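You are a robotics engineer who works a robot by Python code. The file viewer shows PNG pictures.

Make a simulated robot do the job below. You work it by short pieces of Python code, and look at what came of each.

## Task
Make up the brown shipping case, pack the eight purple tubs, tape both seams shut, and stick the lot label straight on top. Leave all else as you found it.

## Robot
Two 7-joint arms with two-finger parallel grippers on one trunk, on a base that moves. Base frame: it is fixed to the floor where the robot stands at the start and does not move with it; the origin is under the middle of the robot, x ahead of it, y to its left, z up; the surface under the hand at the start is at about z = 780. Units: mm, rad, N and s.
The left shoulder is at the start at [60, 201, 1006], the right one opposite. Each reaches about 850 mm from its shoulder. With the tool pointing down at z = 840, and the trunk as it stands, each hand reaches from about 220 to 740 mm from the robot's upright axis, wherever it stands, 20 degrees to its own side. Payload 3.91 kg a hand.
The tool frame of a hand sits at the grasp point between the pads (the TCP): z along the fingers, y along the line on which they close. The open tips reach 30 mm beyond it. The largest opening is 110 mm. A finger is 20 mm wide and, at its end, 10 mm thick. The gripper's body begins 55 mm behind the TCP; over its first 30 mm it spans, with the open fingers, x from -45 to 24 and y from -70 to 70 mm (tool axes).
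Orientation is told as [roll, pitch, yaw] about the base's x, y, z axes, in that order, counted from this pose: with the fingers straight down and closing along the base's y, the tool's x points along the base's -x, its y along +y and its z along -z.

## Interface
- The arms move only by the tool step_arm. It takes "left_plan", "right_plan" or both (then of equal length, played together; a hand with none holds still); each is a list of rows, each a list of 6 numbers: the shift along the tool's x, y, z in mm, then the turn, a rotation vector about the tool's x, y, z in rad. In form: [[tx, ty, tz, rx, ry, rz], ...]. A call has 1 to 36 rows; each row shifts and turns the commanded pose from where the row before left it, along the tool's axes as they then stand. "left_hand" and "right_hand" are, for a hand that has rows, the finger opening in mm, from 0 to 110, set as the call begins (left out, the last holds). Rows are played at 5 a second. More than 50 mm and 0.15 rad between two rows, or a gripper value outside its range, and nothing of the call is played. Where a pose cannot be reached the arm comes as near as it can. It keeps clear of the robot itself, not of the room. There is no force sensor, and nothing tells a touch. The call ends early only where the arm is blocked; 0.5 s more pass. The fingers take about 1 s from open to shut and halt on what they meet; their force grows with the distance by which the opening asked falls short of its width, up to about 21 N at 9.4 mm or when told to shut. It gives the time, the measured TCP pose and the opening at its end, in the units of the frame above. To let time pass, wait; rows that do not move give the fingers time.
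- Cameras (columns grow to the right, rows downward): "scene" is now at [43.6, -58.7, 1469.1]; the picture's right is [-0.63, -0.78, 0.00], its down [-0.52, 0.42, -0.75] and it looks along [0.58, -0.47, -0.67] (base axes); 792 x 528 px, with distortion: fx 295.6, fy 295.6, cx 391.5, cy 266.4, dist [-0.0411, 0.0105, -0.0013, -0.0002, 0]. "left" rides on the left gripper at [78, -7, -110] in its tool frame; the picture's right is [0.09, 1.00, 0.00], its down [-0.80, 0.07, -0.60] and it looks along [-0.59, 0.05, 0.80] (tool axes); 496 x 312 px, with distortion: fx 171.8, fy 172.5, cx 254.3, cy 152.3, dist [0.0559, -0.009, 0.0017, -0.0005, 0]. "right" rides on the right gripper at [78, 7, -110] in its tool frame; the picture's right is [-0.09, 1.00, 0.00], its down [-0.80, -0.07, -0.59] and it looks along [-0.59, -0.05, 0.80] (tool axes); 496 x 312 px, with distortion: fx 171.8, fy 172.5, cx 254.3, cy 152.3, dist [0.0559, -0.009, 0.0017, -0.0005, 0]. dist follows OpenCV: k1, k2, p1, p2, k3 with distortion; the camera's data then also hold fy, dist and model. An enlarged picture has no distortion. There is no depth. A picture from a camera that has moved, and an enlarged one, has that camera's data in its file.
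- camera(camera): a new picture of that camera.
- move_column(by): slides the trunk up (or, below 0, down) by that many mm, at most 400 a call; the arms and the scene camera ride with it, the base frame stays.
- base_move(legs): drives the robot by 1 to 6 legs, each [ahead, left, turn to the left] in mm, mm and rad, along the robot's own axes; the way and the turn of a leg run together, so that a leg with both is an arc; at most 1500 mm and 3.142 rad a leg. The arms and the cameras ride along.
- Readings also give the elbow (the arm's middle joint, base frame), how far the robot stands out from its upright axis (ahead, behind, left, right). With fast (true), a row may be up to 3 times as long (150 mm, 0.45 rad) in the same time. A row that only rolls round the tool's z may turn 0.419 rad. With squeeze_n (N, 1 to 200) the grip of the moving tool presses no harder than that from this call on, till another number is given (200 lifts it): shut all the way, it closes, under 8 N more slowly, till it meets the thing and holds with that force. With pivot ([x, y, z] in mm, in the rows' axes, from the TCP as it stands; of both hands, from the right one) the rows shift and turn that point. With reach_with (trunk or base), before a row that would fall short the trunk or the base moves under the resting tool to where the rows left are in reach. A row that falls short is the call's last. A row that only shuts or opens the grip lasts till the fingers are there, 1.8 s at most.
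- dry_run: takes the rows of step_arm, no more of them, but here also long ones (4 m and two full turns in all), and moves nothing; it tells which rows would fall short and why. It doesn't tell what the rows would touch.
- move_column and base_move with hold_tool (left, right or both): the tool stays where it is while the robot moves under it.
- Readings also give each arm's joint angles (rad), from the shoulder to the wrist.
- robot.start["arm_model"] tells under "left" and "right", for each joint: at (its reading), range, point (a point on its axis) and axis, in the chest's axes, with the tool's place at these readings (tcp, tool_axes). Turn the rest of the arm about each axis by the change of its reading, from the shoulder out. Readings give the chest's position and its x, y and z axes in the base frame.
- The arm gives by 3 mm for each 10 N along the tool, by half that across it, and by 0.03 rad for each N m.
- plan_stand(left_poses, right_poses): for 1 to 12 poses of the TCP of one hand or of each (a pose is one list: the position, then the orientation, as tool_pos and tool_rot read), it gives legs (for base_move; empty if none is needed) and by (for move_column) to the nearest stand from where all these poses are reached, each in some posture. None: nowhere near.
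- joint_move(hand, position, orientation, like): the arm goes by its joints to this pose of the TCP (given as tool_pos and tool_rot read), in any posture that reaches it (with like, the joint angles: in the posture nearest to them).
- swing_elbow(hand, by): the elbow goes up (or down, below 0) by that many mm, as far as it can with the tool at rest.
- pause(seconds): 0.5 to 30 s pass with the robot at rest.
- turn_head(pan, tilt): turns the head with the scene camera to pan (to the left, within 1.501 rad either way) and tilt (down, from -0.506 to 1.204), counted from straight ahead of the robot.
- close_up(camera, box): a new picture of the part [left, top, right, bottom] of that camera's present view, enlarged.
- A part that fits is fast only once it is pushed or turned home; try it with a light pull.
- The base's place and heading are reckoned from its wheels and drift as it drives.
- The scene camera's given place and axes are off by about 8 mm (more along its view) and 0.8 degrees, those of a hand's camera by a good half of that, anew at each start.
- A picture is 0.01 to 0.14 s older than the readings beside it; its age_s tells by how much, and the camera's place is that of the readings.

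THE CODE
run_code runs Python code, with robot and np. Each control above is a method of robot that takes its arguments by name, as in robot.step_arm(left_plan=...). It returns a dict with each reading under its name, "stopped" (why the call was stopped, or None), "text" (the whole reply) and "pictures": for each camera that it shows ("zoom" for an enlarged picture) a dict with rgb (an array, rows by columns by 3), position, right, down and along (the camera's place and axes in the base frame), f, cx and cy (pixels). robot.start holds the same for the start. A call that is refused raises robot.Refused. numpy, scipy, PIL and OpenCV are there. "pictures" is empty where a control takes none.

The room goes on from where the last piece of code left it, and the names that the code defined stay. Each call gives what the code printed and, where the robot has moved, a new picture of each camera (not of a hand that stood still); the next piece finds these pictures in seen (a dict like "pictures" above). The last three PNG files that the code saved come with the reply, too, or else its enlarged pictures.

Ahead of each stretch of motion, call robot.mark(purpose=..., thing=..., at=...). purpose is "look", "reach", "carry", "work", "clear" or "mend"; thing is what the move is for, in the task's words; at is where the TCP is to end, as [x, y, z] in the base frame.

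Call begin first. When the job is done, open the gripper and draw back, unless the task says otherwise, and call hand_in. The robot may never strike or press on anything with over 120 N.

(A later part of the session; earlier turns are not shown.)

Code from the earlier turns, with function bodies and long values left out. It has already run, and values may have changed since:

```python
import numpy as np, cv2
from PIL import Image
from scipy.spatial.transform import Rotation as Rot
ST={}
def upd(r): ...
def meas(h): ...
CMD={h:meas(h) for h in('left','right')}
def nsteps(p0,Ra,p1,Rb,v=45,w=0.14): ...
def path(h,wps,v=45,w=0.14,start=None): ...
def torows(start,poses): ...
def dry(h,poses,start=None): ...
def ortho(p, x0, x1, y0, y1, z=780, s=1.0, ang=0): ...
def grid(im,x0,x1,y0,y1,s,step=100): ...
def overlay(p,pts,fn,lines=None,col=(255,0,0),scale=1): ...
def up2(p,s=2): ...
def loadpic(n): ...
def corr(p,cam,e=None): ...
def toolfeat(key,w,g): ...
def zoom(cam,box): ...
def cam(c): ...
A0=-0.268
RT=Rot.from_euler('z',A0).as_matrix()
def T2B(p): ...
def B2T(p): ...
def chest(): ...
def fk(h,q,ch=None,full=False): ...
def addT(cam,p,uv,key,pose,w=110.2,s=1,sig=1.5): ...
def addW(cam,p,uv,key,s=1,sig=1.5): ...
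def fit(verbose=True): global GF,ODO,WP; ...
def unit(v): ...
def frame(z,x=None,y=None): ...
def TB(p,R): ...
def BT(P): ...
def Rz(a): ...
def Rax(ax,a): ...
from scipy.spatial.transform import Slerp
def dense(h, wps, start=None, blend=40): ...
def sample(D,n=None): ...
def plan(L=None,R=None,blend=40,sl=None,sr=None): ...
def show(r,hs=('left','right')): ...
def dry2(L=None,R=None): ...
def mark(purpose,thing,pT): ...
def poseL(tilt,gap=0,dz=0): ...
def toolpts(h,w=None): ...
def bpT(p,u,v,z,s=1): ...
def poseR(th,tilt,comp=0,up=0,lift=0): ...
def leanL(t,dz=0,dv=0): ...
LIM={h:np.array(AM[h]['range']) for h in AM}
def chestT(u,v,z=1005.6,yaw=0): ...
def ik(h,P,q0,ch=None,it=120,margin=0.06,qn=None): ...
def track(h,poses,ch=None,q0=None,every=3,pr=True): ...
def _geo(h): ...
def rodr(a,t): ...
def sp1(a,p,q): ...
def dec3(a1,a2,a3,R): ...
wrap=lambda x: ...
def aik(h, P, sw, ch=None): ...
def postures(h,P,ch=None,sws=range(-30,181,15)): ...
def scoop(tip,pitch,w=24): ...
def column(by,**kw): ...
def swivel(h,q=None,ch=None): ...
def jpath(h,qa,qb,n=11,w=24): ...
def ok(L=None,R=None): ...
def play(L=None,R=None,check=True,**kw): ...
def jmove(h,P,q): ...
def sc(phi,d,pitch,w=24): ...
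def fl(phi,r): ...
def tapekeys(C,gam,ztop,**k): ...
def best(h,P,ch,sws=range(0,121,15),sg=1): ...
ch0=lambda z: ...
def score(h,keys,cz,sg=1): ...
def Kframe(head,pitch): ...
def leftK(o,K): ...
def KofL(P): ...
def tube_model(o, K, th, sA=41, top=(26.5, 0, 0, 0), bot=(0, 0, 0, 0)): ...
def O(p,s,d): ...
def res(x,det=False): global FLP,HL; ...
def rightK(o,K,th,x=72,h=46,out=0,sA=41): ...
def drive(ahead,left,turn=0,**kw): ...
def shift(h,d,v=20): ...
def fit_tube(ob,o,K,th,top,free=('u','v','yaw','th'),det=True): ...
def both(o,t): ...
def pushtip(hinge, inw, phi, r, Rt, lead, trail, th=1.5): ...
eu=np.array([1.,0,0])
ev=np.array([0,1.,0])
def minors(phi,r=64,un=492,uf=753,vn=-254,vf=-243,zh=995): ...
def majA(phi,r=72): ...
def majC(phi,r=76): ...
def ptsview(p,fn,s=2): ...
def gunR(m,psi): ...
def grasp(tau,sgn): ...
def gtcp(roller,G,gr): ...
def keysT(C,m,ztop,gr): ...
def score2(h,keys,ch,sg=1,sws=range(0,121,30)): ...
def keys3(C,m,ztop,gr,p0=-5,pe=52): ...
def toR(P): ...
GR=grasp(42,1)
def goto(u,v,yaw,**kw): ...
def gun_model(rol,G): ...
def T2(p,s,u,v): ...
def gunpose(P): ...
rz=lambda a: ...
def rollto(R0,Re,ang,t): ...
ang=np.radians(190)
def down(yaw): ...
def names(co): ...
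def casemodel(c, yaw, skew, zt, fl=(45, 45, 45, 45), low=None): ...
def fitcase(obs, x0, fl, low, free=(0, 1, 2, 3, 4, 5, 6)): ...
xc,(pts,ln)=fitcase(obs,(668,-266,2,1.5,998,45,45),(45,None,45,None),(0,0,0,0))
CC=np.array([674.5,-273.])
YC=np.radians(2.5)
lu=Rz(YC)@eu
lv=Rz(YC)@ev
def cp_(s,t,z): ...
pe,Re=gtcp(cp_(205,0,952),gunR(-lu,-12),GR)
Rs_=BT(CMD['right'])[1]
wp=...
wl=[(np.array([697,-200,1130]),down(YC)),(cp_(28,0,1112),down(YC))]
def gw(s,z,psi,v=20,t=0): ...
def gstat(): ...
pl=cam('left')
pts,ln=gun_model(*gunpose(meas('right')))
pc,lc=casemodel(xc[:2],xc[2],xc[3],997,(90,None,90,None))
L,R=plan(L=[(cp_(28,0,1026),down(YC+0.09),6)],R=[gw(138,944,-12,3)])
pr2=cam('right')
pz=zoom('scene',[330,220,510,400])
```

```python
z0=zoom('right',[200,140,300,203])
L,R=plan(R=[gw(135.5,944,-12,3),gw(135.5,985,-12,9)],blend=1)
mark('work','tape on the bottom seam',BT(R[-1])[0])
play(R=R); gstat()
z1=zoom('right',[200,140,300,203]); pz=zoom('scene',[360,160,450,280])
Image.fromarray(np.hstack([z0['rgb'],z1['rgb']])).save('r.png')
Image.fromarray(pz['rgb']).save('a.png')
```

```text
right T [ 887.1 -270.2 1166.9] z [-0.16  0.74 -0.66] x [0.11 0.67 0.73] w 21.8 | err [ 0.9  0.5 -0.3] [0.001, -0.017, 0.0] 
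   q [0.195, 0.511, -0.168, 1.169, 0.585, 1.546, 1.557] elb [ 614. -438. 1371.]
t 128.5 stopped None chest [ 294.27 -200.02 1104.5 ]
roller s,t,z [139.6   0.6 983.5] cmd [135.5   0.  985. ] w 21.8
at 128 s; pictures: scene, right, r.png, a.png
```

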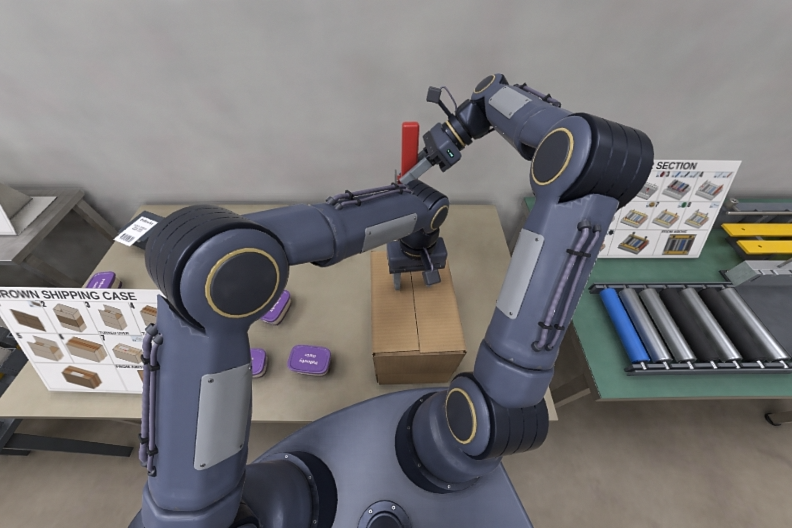

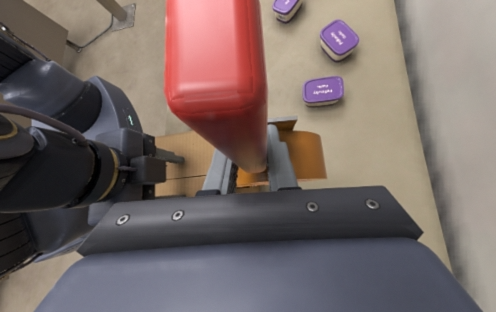

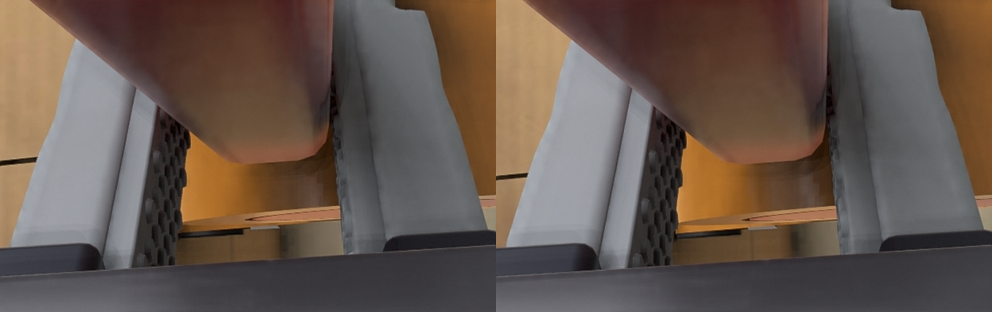

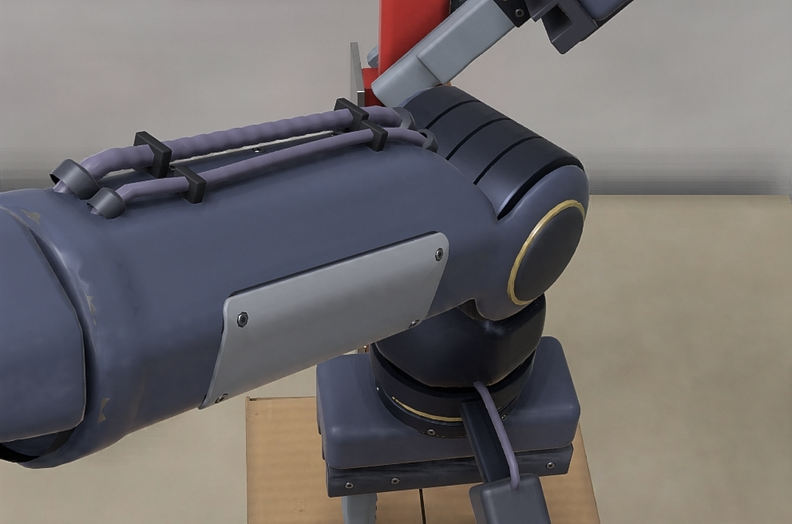

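```python
arc=[gw(126+9.5*np.cos(a),995+14.5*np.sin(a),-12,5) for a in np.radians([0,22,45,68,90])]
L,R=plan(R=arc+[gw(92,1009.5,-10,8)],blend=1)
mark('work','tape on the bottom seam',BT(R[-1])[0])
play(R=R); gstat()
z1=zoom('right',[150,120,330,233]); pz=zoom('scene',[360,160,450,280]); pl=cam('left')
Image.fromarray(np.hstack([z1['rgb'],pl['rgb']])).resize((1984,624),Image.BICUBIC).save('r.png')
Image.fromarray(pz['rgb']).save('a.png')
```

```text
right T [ 838.1 -273.6 1195.2] z [-0.16  0.74 -0.66] x [0.11 0.67 0.73] w 21.9 | err [ 1.7 -0.7  1. ] [-0.0, 0.018, 0.0] 
   q [0.159, 0.342, -0.168, 1.347, 0.562, 1.525, 1.576] elb [ 566. -450. 1398.]
t 131.0 stopped None chest [ 293.45 -200.04 1104.5 ]
roller s,t,z [  90.4   -0.7 1011.8] cmd [  92.    -0.  1009.5] w 21.9
at 131 s; pictures: scene, right, r.png, a.png
```

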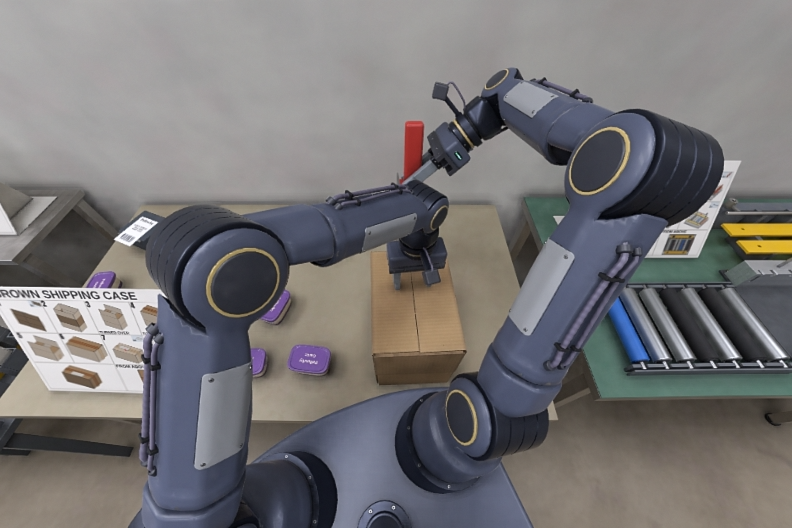

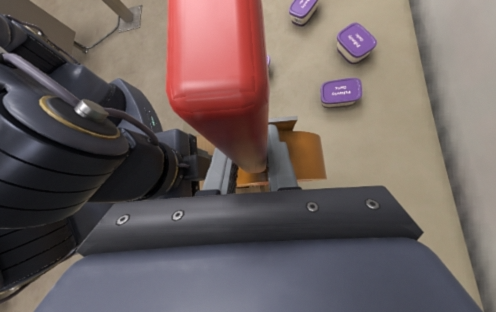

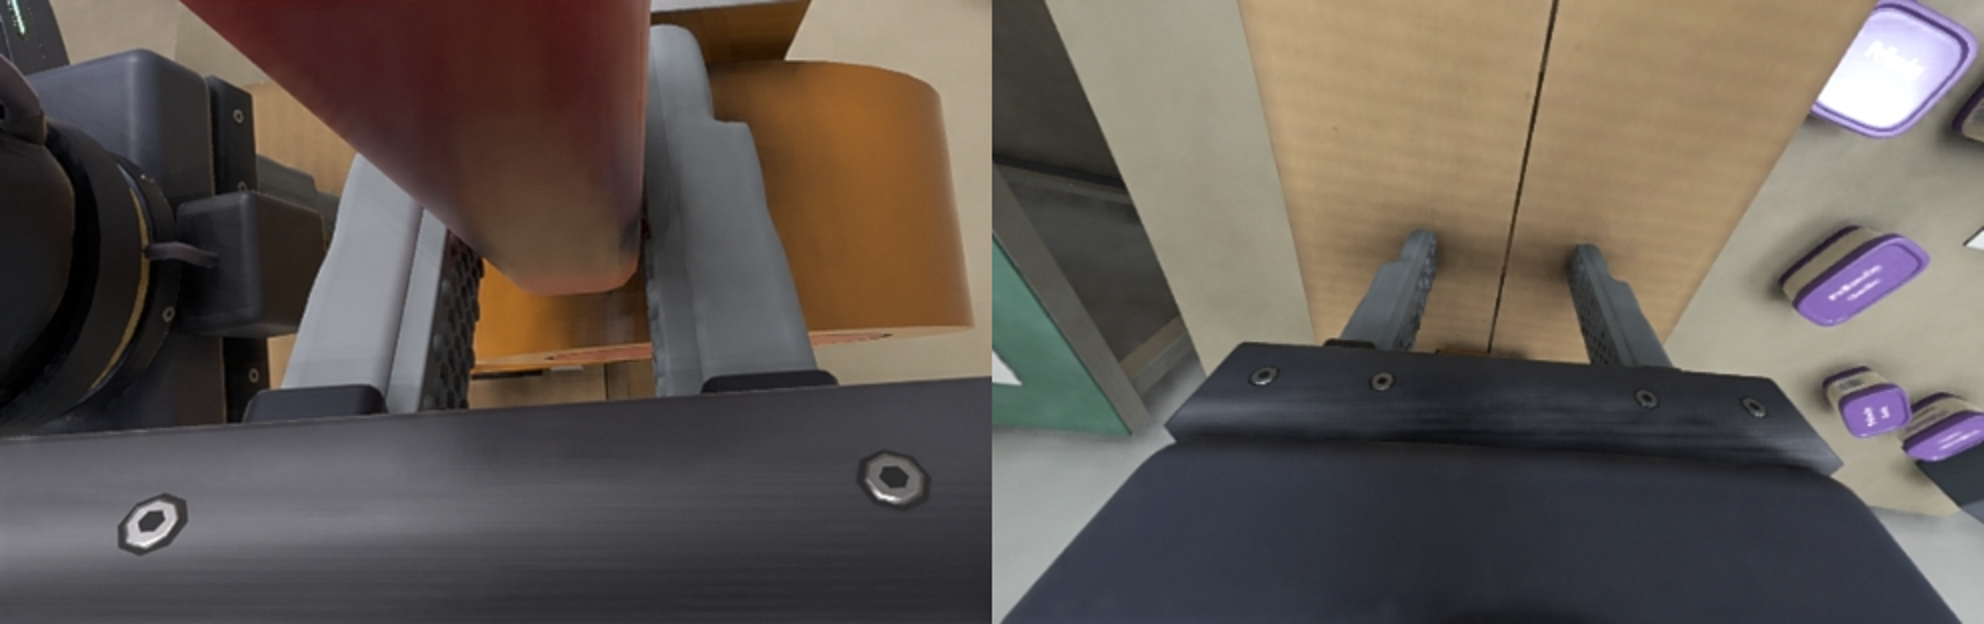

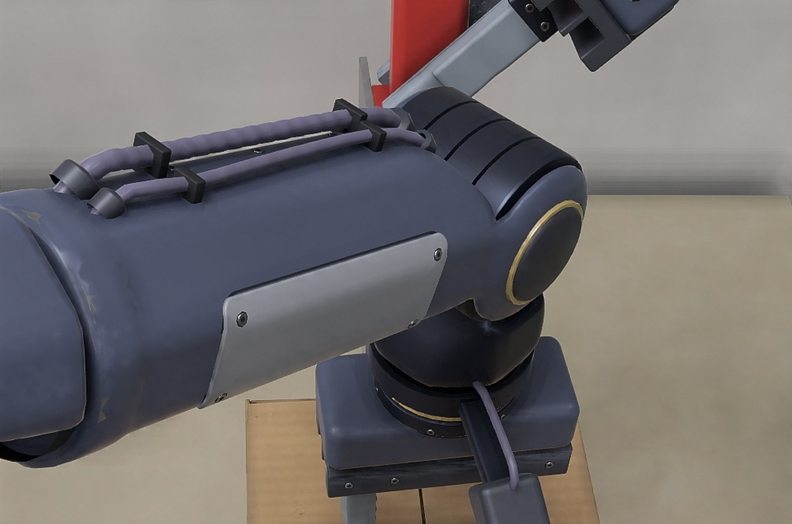

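```python
RH=Rax(lu,np.radians(-30))@down(YC-np.pi/2); print(RH)
Rc=BT(CMD['left'])[1]; sl_=Slerp([0,1],Rot.from_matrix([Rc,RH]))
wl=[(cp_(24,4,1046),Rc,12),(cp_(5,45,1052),sl_(0.45).as_matrix(),45),(cp_(-8,68,1046),RH,45),(cp_(-8,68,1028),RH,7)]
L,R=plan(L=wl,blend=12); track('left',L)
mark('work','steadying the case',wl[-1][0])
play(L); gstat()
pl=cam('left'); pz=zoom('scene',[360,190,470,300])
pts,ln=gun_model(*gunpose(meas('right')));
Image.fromarray(cv2.resize(pl['rgb'],None,fx=3,fy=3,interpolation=cv2.INTER_CUBIC)).save('l.png')
Image.fromarray(cv2.resize(pz['rgb'],None,fx=2,fy=2,interpolation=cv2.INTER_CUBIC)).save('a.png')
```

```text
[[-0.04  1.    0.02]
 [ 0.87  0.04 -0.5 ]
 [-0.5   0.   -0.87]]
0 [-0.91  0.99  0.08  1.27 -0.28  1.2   0.9 ] elb [ 491.  -68. 1357.] wr [ 700. -270. 1243.] 
3 [-0.83  0.85  0.17  1.46 -0.35  1.04  0.6 ] elb [ 475.  -25. 1378.] wr [ 673. -231. 1252.] 
6 [-0.66  0.74  0.3   1.64 -0.39  0.87  0.2 ] elb [ 466.   27. 1386.] wr [ 652. -182. 1250.] 
9 [-0.45  0.73  0.47  1.73 -0.4   0.77 -0.24] elb [ 471.   73. 1376.] wr [ 648. -144. 1239.] 
12 [-0.23  0.77  0.67  1.77 -0.4   0.76 -0.71] elb [ 484.  119. 1350.] wr [ 656. -110. 1227.] 
15 [-0.18  0.82  0.7   1.78 -0.42  0.73 -0.82] elb [ 496.  129. 1336.] wr [ 659. -103. 1206.] 
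left T [ 663.2 -205.9 1028.6] z [ 0.01 -0.5  -0.87] x [-0.03  0.87 -0.5 ] w 59.9 | err [-0.3 -0.5  0.6] [0.002, 0.005, -0.01] 
   q [-0.168, 0.824, 0.717, 1.784, -0.429, 0.749, -0.82] elb [ 496.  130. 1334.]
t 134.7 stopped None chest [ 292.87 -199.47 1104.1 ]
roller s,t,z [  90.7   -0.4 1011.8] cmd [  92.    -0.  1009.5] w 21.9
at 135 s; pictures: scene, left, l.png, a.png
```

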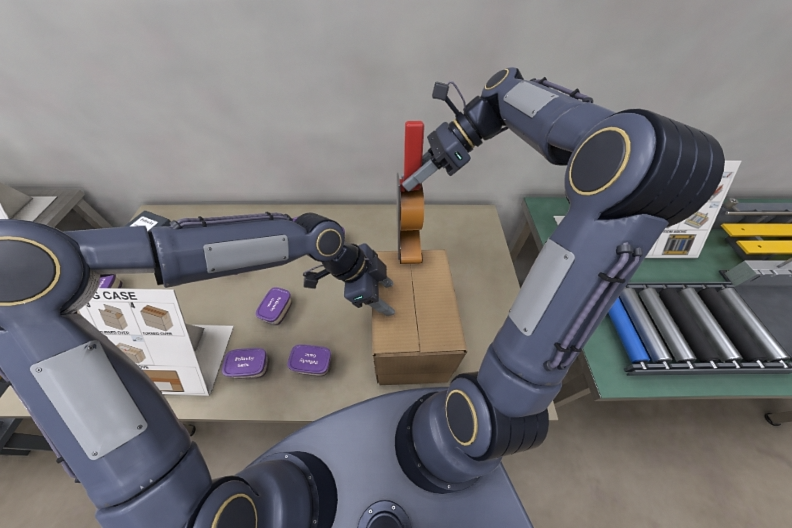

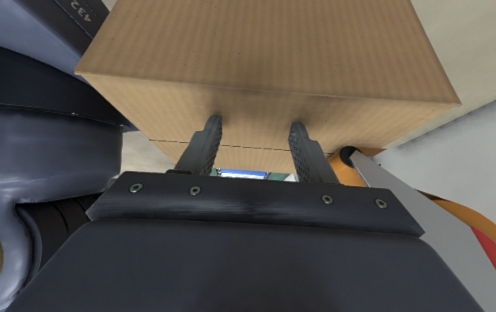

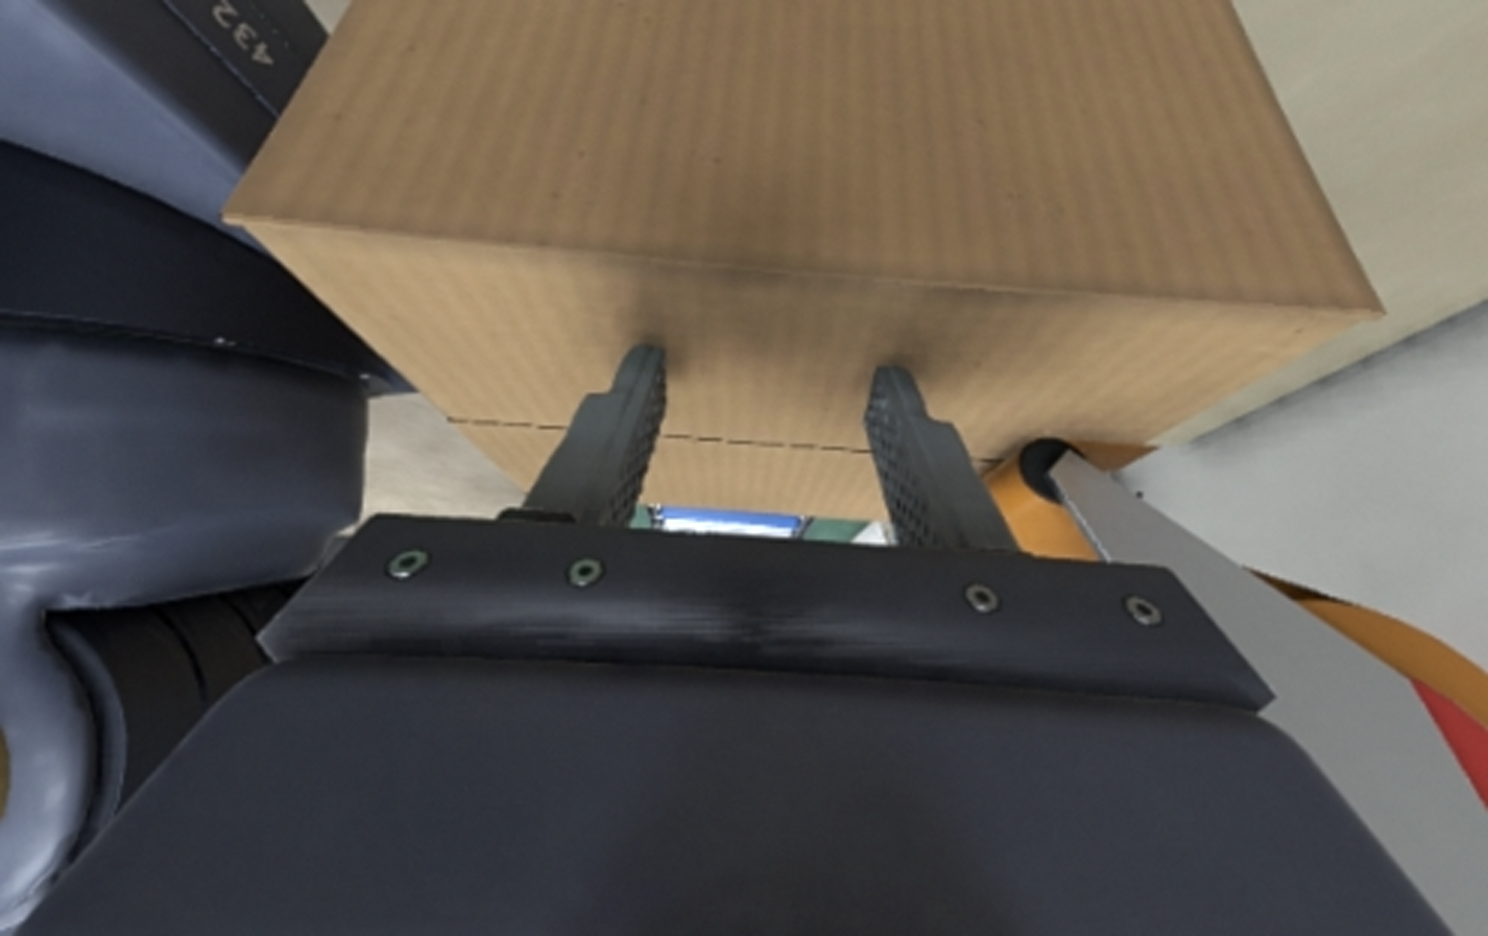

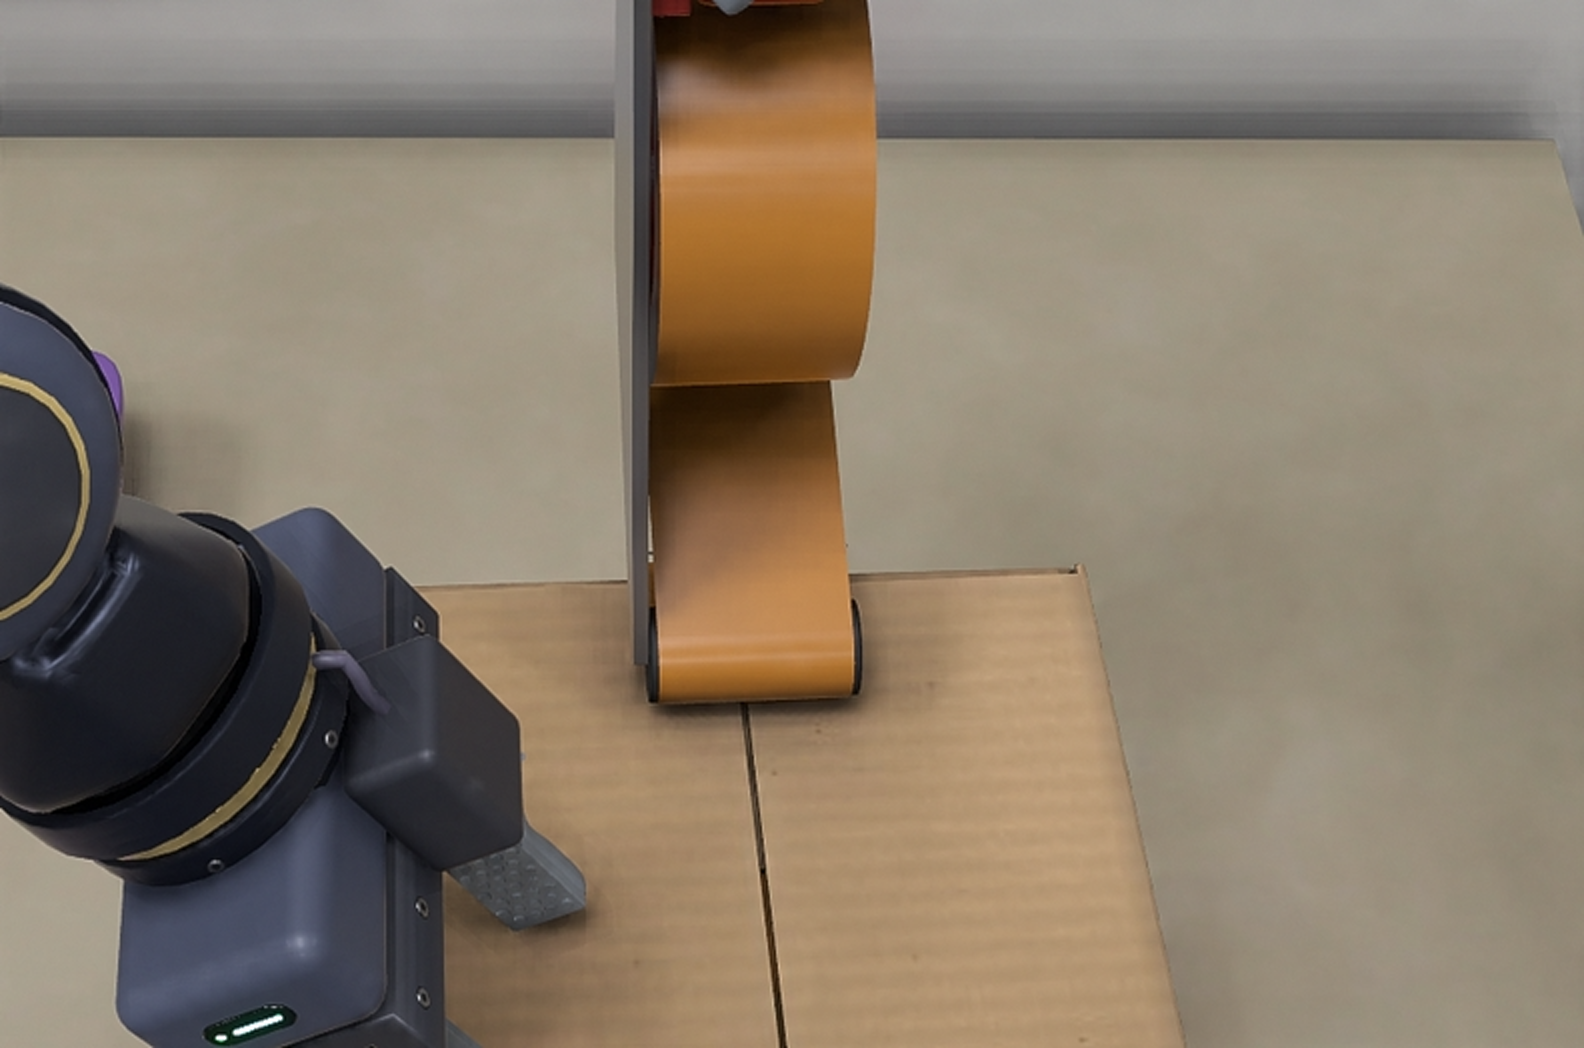

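```python
print(chest()[0]@RT, B2T(fk('right',ST['right_joint angles'],None,True)[2]).round())
gP=lambda s,z,psi,t=1.5: TB(*gw(s,z,psi,t=t)[:2])
print('present stand')
for s_,ps_ in[(40,0),(15,5),(0,10),(-30,5),(-60,0),(-90,-10),(-128,-20)]:
    b=best('right',gP(s_,1009.5,ps_),chest()); print(s_,ps_,b[0],b[1],b[2],None if b[3] is None else (chest()[1].T@(b[3]-chest()[0])).round())
ends=[(-128,1011,15),(-144,985,45),(-144,930,54),(-152,930,28)]
res_=[]
for u_ in range(20,181,20):
  for v_ in range(-260,21,40):
    for y_ in(-0.5,-0.35,-0.2,-0.05,0.1):
        ch=chestT(u_,v_,1104,y_)
        sc=score2('right',[gP(*e) for e in ends],ch)
        if sc<0.2: continue
        s1=[score2('right',[gP(*e)],ch) for e in[(15,1010,8),(-15,1010,8),(-45,1010,8)]]
        sl=best('left',CMD['left'],ch)[0]
        res_.append((round(min(sc,s1[1],sl),2),u_,v_,y_,round(sc,2),np.round(s1,2).tolist(),round(sl,2)))
res_.sort(reverse=True)
for r in res_[:25]: print(r)
```

```text
[ 292.87 -199.47 1104.1 ] [[ 397. -316.  953.]
 [ 416. -368. 1104.]
 [ 461. -392. 1192.]
 [ 564. -448. 1397.]
 [ 662. -441. 1376.]
 [ 868. -424. 1331.]
 [ 857. -373. 1285.]]
present stand
40 0 0.7636892340684085 45 [-1.49 -0.28 -1.5   1.74  0.2   1.2   1.74] [ 359. -372.  238.]
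15 5 0.7527810217178166 30 [-0.17 -0.16 -0.37  1.9   0.46  1.21  1.46] [ 308. -356.  239.]
0 10 0.632571783443959 15 [ 0.83 -0.32  0.43  2.02  0.69  1.31  1.17] [ 266. -343.  239.]
-30 5 0.6317151459792454 15 [ 0.82 -0.32  0.43  2.02  0.67  1.36  1.24] [ 265. -343.  239.]
-60 0 0.6243691128931284 30 [ 0.11 -0.29 -0.11  2.03  0.48  1.29  1.51] [ 264. -342.  237.]
-90 -10 0.6680259628811456 45 [-0.78 -0.32 -0.82  1.98  0.28  1.28  1.84] [ 290. -351.  226.]
-128 -20 0.666851961073359 45 [-1.   -0.31 -1.06  1.99  0.28  1.33  1.93] [ 305. -355.  205.]
(np.float64(0.4), 180, 20, 0.1, np.float64(0.4), [0.39, 0.42, 0.44], np.float64(0.64))
(np.float64(0.4), 160, 20, 0.1, np.float64(0.41), [0.36, 0.4, 0.42], np.float64(0.58))
(np.float64(0.39), 180, 20, -0.05, np.float64(0.39), [0.37, 0.41, 0.44], np.float64(0.74))
(np.float64(0.38), 180, 20, -0.2, np.float64(0.4), [0.32, 0.38, 0.42], np.float64(0.73))
(np.float64(0.38), 160, 20, -0.05, np.float64(0.4), [0.33, 0.38, 0.42], np.float64(0.68))
(np.float64(0.37), 140, 20, 0.1, np.float64(0.43), [0.32, 0.37, 0.4], np.float64(0.51))
(np.float64(0.36), 160, -20, -0.35, np.float64(0.36), [0.27, 0.37, 0.43], np.float64(0.81))
(np.float64(0.36), 100, -20, -0.05, np.float64(0.37), [0.26, 0.36, 0.42], np.float64(0.58))
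(np.float64(0.35), 140, 20, -0.05, np.float64(0.43), [0.28, 0.35, 0.39], np.float64(0.63))
(np.float64(0.35), 100, -20, 0.1, np.float64(0.35), [0.34, 0.4, 0.45], np.float64(0.45))
(np.float64(0.35), 80, -20, 0.1, np.float64(0.38), [0.28, 0.36, 0.42], np.float64(0.35))
(np.float64(0.34), 160, 20, -0.2, np.float64(0.43), [0.27, 0.34, 0.39], np.float64(0.74))
(np.float64(0.34), 140, -20, -0.2, np.float64(0.34), [0.31, 0.39, 0.45], np.float64(0.74))
(np.float64(0.34), 120, 20, 0.1, np.float64(0.45), [0.28, 0.34, 0.38], np.float64(0.43))
(np.float64(0.34), 120, -20, -0.2, np.float64(0.37), [0.23, 0.34, 0.41], np.float64(0.75))
(np.float64(0.34), 120, -60, -0.35, np.float64(0.34), [0.1, 0.34, 0.43], np.float64(0.79))
(np.float64(0.33), 160, -60, -0.5, np.float64(0.33), [0.2, 0.36, 0.45], np.float64(0.81))
(np.float64(0.33), 120, -20, -0.05, np.float64(0.33), [0.33, 0.41, 0.46], np.float64(0.65))
(np.float64(0.33), 60, -60, -0.05, np.float64(0.35), [0.11, 0.33, 0.43], np.float64(0.51))
(np.float64(0.32), 180, -20, -0.35, np.float64(0.32), [0.34, 0.41, 0.47], np.float64(0.81))
(np.float64(0.32), 180, -20, -0.5, np.float64(0.39), [0.2, 0.32, 0.4], np.float64(0.81))
(np.float64(0.32), 120, -20, 0.1, np.float64(0.32), [0.39, 0.44, 0.48], np.float64(0.53))
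(np.float64(0.31), 180, 20, -0.35, np.float64(0.44), [0.23, 0.31, 0.37], np.float64(0.77))
(np.float64(0.31), 140, -20, -0.35, np.float64(0.4), [0.16, 0.31, 0.39], np.float64(0.8))
(np.float64(0.31), 100, -60, -0.2, np.float64(0.31), [0.23, 0.38, 0.46], np.float64(0.76))
at 135 s; pictures: none, as the robot has not moved
```

```python
def segd(X,a,b):
    t=np.clip((X-a)@(b-a)/((b-a)@(b-a)),0,1); return np.linalg.norm(X-a-t[:,None]*(b-a),axis=1).min()
HP=np.array([[x,y,z] for x in(-24,24) for y in(-57,57) for z in(-55,-110)]+[[95,0,-110],[95,0,-130],[-45,0,-70]])
def simend(st,smid=-15,pmid=8,pr=False):
    c0=B2T(chest()[0]); y0=np.arctan2(chest()[1][1,0],chest()[1][0,0])-A0
    q=np.array(ST['right_joint angles']); ql=np.array(ST['left_joint angles']); mg=9; cl=999; mq=9
    seq=[(chest(),gP(92+(smid-92)*t,1009.5,-10+(pmid+10)*t)) for t in np.linspace(0,1,6)]
    seq+=[(chestT(c0[0]+(st[0]-c0[0])*t,c0[1]+(st[1]-c0[1])*t,1104,y0+(st[2]-y0)*t),gP(smid,1009.5,pmid)) for t in np.linspace(0,1,8)]
    E=[(smid,1009.5,pmid),(-128,1011,15),(-144,985,45),(-144,930,54),(-152,930,28)]
    for a,b in zip(E,E[1:]): seq+=[(seq[-1][0],gP(*(np.array(a)*(1-t)+np.array(b)*t))) for t in np.linspace(0,1,5)[1:]]
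    for ch,P in seq:
        q,ep,er,pts=ik('right',P,q,ch); ql,e2,e3,ptl=ik('left',CMD['left'],ql,ch)
        if max(ep,e2)>1: return None
        X=np.vstack([gun_model(*gunpose(P))[0][-8:],P[0]+HP@P[1].T,pts[5]])
        d=min(segd(X,pts[0],pts[1]),segd(X,pts[1],pts[3])); m=min((q-LIM['right'][:,0]).min(),(LIM['right'][:,1]-q).min())
        mg=min(mg,m); cl=min(cl,d); mq=min(mq,abs(q[5]))
        if pr: print(q,B2T(pts[3]).round(),B2T(pts[5]).round(),round(d),ql)
    return round(mg,2),round(cl),round(mq,2)
for st in[(180,20,.1),(140,20,.1),(100,-20,-.05),(100,-20,.1),(80,-20,.1),(120,-20,-.2),(120,-60,-.35),(60,-60,-.05),(60,-60,.1),(100,-60,-.2),(55,-80,-.3),(40,-100,0),(20,-140,0),(0,-180,0)]:
    print(st,simend(st),simend(st,-45,5))
```

```text
(180, 20, 0.1) (np.float64(0.28), 100, np.float64(1.2)) (np.float64(0.25), 100, np.float64(1.24))
(140, 20, 0.1) (np.float64(0.24), 123, np.float64(1.2)) (np.float64(0.22), 123, np.float64(1.24))
(100, -20, -0.05) (np.float64(0.28), 140, np.float64(1.2)) (np.float64(0.27), 140, np.float64(1.21))
(100, -20, 0.1) (np.float64(0.29), 125, np.float64(1.2)) (np.float64(0.28), 125, np.float64(1.24))
(80, -20, 0.1) (np.float64(0.26), 137, np.float64(1.2)) (np.float64(0.25), 137, np.float64(1.24))
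(120, -20, -0.2) (np.float64(0.28), 147, np.float64(1.17)) (np.float64(0.28), 147, np.float64(1.17))
(120, -60, -0.35) (np.float64(0.3), 163, np.float64(1.01)) (np.float64(0.31), 163, np.float64(1.01))
(60, -60, -0.05) (np.float64(0.28), 159, np.float64(1.06)) (np.float64(0.28), 159, np.float64(1.06))
(60, -60, 0.1) (np.float64(0.3), 137, np.float64(1.12)) (np.float64(0.3), 137, np.float64(1.12))
(100, -60, -0.2) (np.float64(0.31), 153, np.float64(1.04)) (np.float64(0.31), 153, np.float64(1.04))
(55, -80, -0.3) None None
(40, -100, 0) (np.float64(0.29), 165, np.float64(0.95)) (np.float64(0.29), 165, np.float64(0.95))
(20, -140, 0) (np.float64(0.27), 186, np.float64(0.82)) (np.float64(0.27), 186, np.float64(0.82))
(0, -180, 0) (np.float64(0.2), 212, np.float64(0.69)) (np.float64(0.29), 206, np.float64(0.69))
at 135 s; pictures: none, as the robot has not moved
```

```python
L,R=plan(L=[(cp_(-8,68,1025.5),RH,3)],R=[gw(80,1009.5,-9,10,0.5),gw(-30,1009,5,16,1.5)])
L=[L[-1]]*len(L)
mark('work','tape on the bottom seam',BT(R[-1])[0])
play(L,R); gstat()
pl=cam('left'); pz=zoom('scene',[350,220,500,400])
Image.fromarray(cv2.resize(pl['rgb'],None,fx=2,fy=2,interpolation=cv2.INTER_CUBIC)).save('l.png')
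Image.fromarray(cv2.resize(pz['rgb'],None,fx=2,fy=2,interpolation=cv2.INTER_CUBIC)).save('a.png')
```

```text
left T [ 663.  -205.6 1028.3] z [ 0.01 -0.5  -0.86] x [-0.03  0.86 -0.5 ] w 59.9 | err [-0.5 -0.2  2.8] [-0.004, 0.001, -0.014] 
   q [-0.161, 0.827, 0.721, 1.785, -0.429, 0.742, -0.827] elb [ 496.  133. 1334.]
right T [ 666.  -280.9 1207.1] z [ 0.02  0.75 -0.67] x [-0.09  0.66  0.74] w 21.9 | err [ 1.6 -1.9  1.6] [0.002, 0.009, 0.004] 
   q [0.099, -0.284, -0.115, 2.014, 0.487, 1.25, 1.449] elb [ 363. -492. 1413.]
t 137.5 stopped None chest [ 291.99 -200.02 1103.8 ]
roller s,t,z [ -30.2   -0.1 1010.9] cmd [ -30.     1.5 1009. ] w 21.9
at 138 s; pictures: scene, right, l.png, a.png
```

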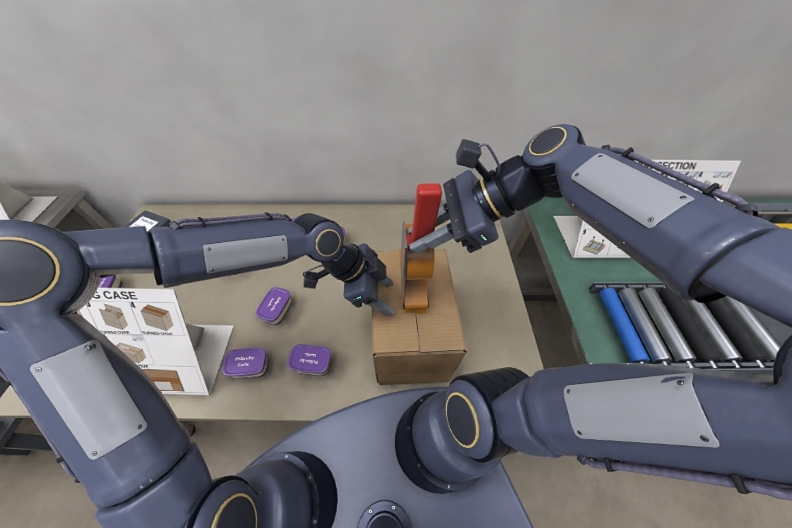

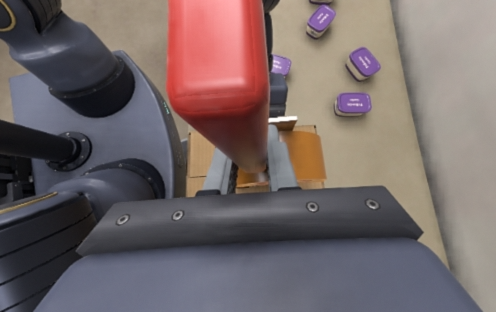

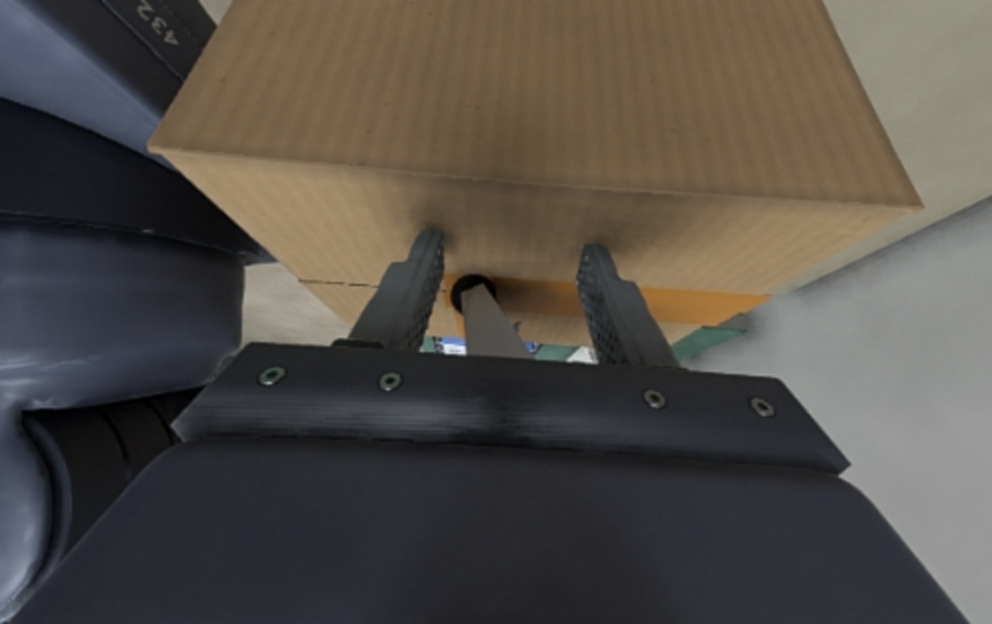

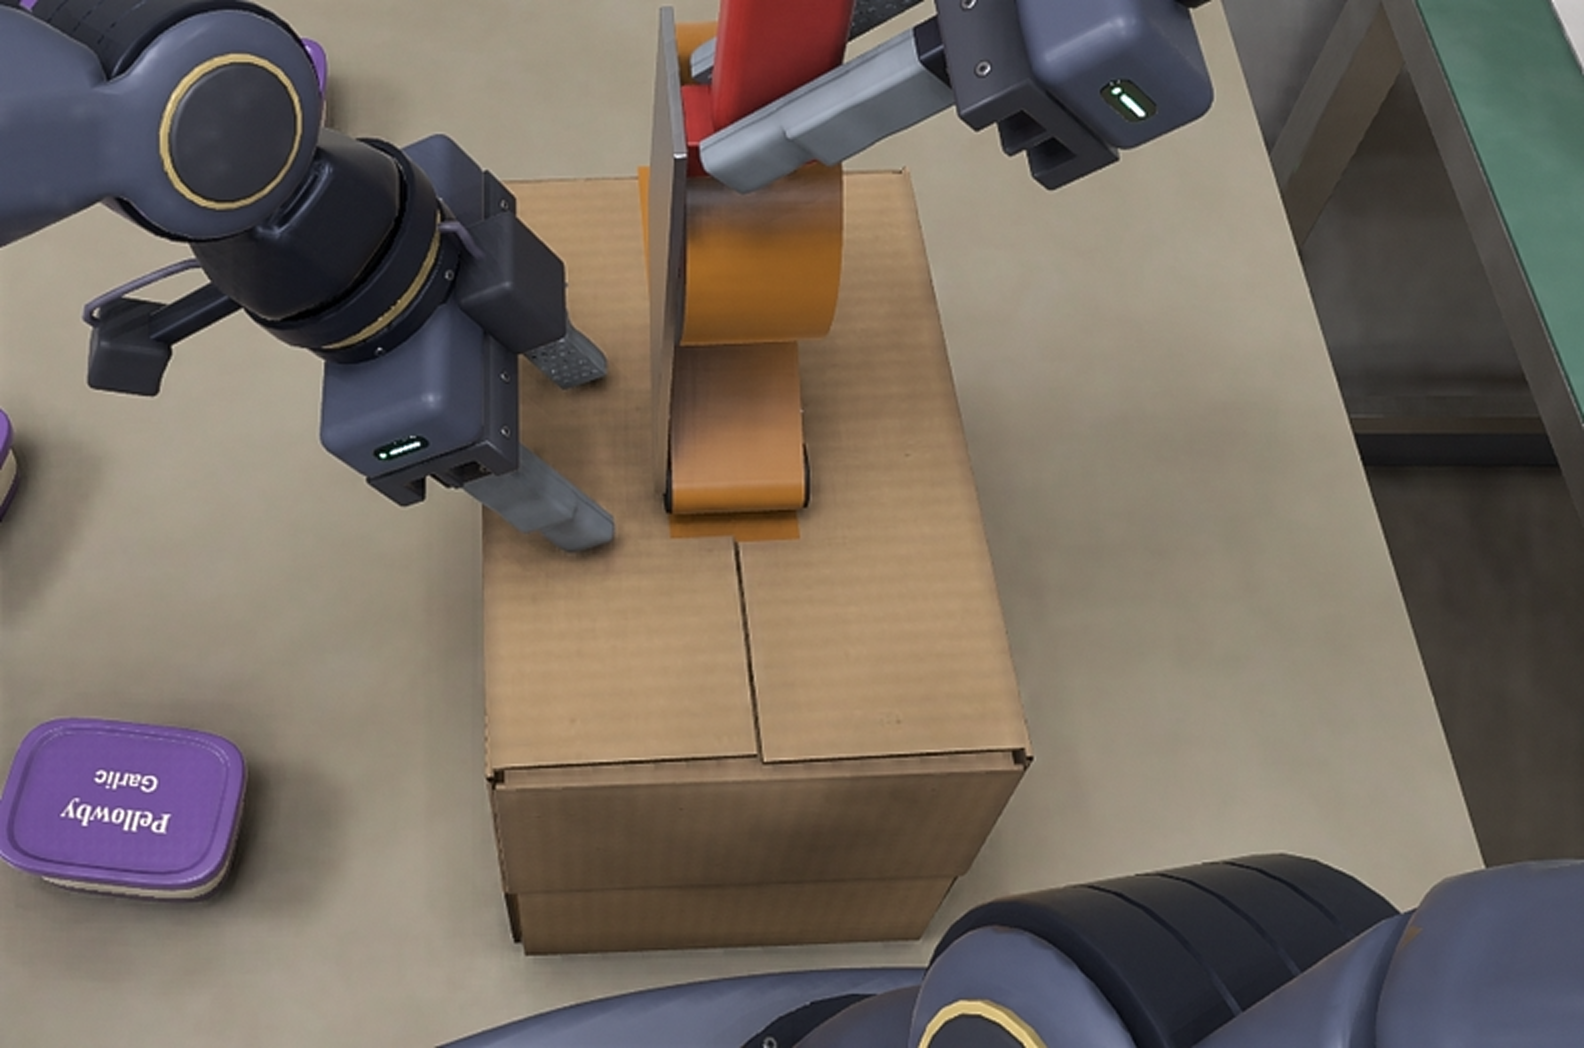

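```python
mark('work','tape on the bottom seam',BT(CMD['right'])[0])
r=goto(40,-110,0,hold_tool='both'); print(r['text'][:600]); gstat()
r=upd(robot.turn_head(pan=-0.2,tilt=0.9))
ps=cam('scene'); pl=cam('left')
pc,lc=casemodel(CC,2.5,-1.4,998.5,(90,None,90,None),(0,0,0,0))
overlay(pl,pc,'l.png',lc,scale=2); overlay(ps,pc,'a.png',lc,scale=2);
```

```text
left T [ 661.5 -209.  1030. ] z [ 0.01 -0.5  -0.87] x [-0.03  0.87 -0.5 ] w 59.6 | err [-2.1 -3.6  4.5] [-0.001, 0.004, -0.009] 
   q [-0.166, 1.194, 0.579, 0.796, -0.415, 1.159, -0.998] elb [ 410.   83. 1240.]
right T [ 661.9 -286.1 1208.1] z [ 0.02  0.75 -0.67] x [-0.08  0.67  0.74] w 21.9 | err [-2.4 -7.2  2.6] [0.002, 0.013, -0.01] 
   q [0.042, 0.831, -0.049, 0.614, 0.531, 1.695, 1.484] elb [ 347. -402. 1313.]
t 143.3 stopped None chest [  40.38 -110.04 1104.6 ]
heading -0.007470035096079908
time_s: 143.3
left_tool_pos: [582.5, -376.7, 1030.0]
left_tool_rot: [-0.005, -0.524, -1.802]
left_width: 59.6
left_joint angles: [-0.166, 1.194, 0.579, 0.796, -0.415, 1.159, -0.998]
left_elbow: [417.6, -28.9, 1239.5]
right_tool_pos: [562.5, -451.2, 1208.1]
right_tool_rot: [0.111, 0.837, -1.723]
right_width: 21.9
right_joint angles: [0.042, 0.831, -0.049, 0.614, 0.531, 1.695, 1.484]
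right_elbow: [228.2, -479.1, 1313.4]
trunk travel left (down, up): [-549.0, 41.0]
robot x, y, heading: [7.6, -115.1, -0.275]
stands out: [681.0, 287.0, 287.0, 378.0]
chest position: [9.8, -116.8, 1104.6]
chest axes:
roller s,t,z [ -35.2   -4.9 1011.9] cmd [ -30.     1.5 1009. ] w 21.9
at 144 s; pictures: scene, right, left, l.png, a.png
```

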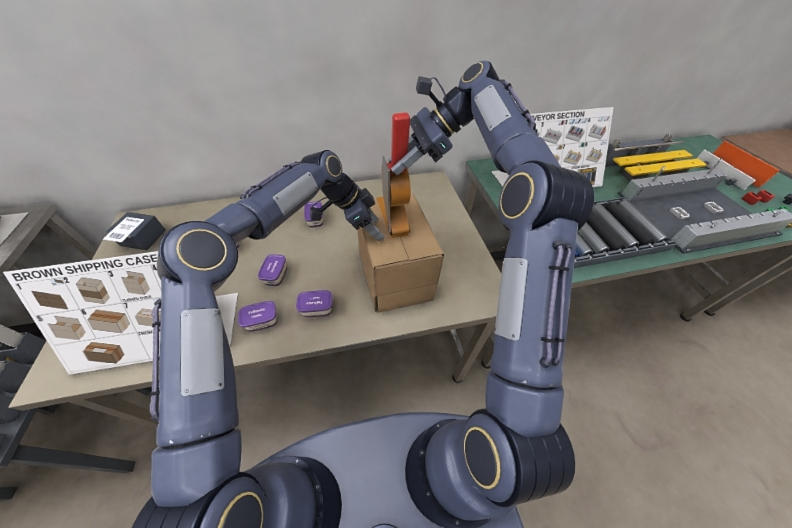

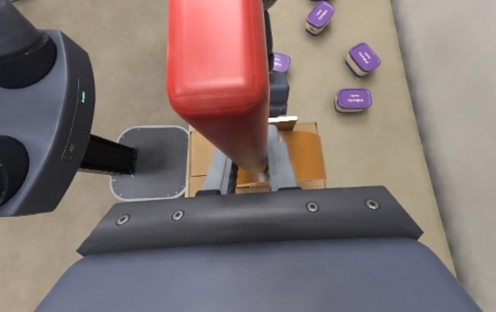

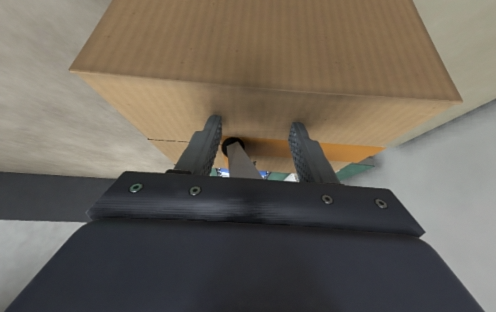

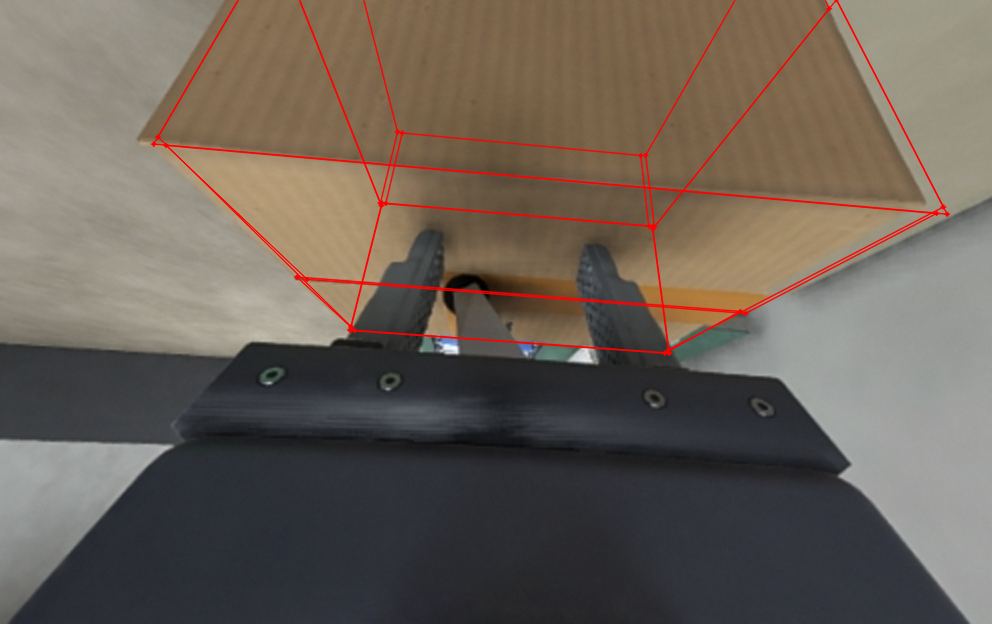

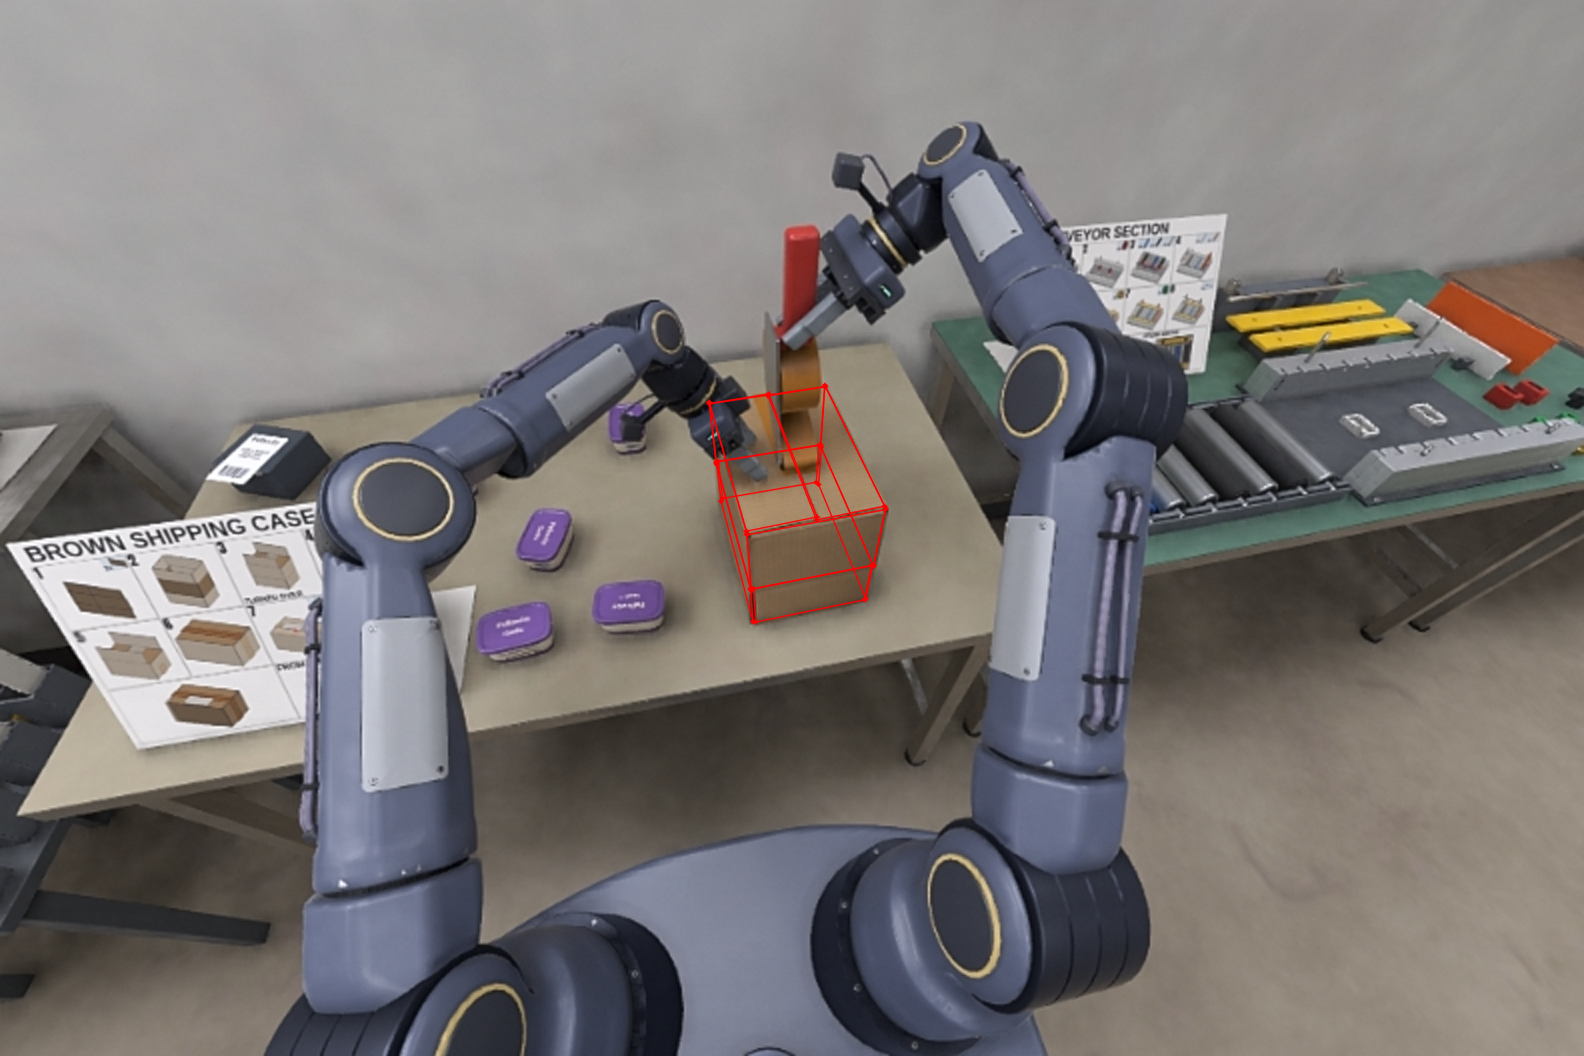

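```python
pz=zoom('scene',[340,180,475,320]); pts,ln=gun_model(*gunpose(meas('right')))
overlay(pz,np.vstack([pts,pc]),'a.png',ln+[(a+len(pts),b+len(pts)) for a,b in lc],scale=2)
Image.fromarray(cv2.resize(pz['rgb'],None,fx=2,fy=2,interpolation=cv2.INTER_CUBIC)).save('b.png')
overlay(pl,np.vstack([pts,pc]),'l.png',ln+[(a+len(pts),b+len(pts)) for a,b in lc],scale=3);
```

```text
at 144 s; pictures: a.png, b.png, l.png
```

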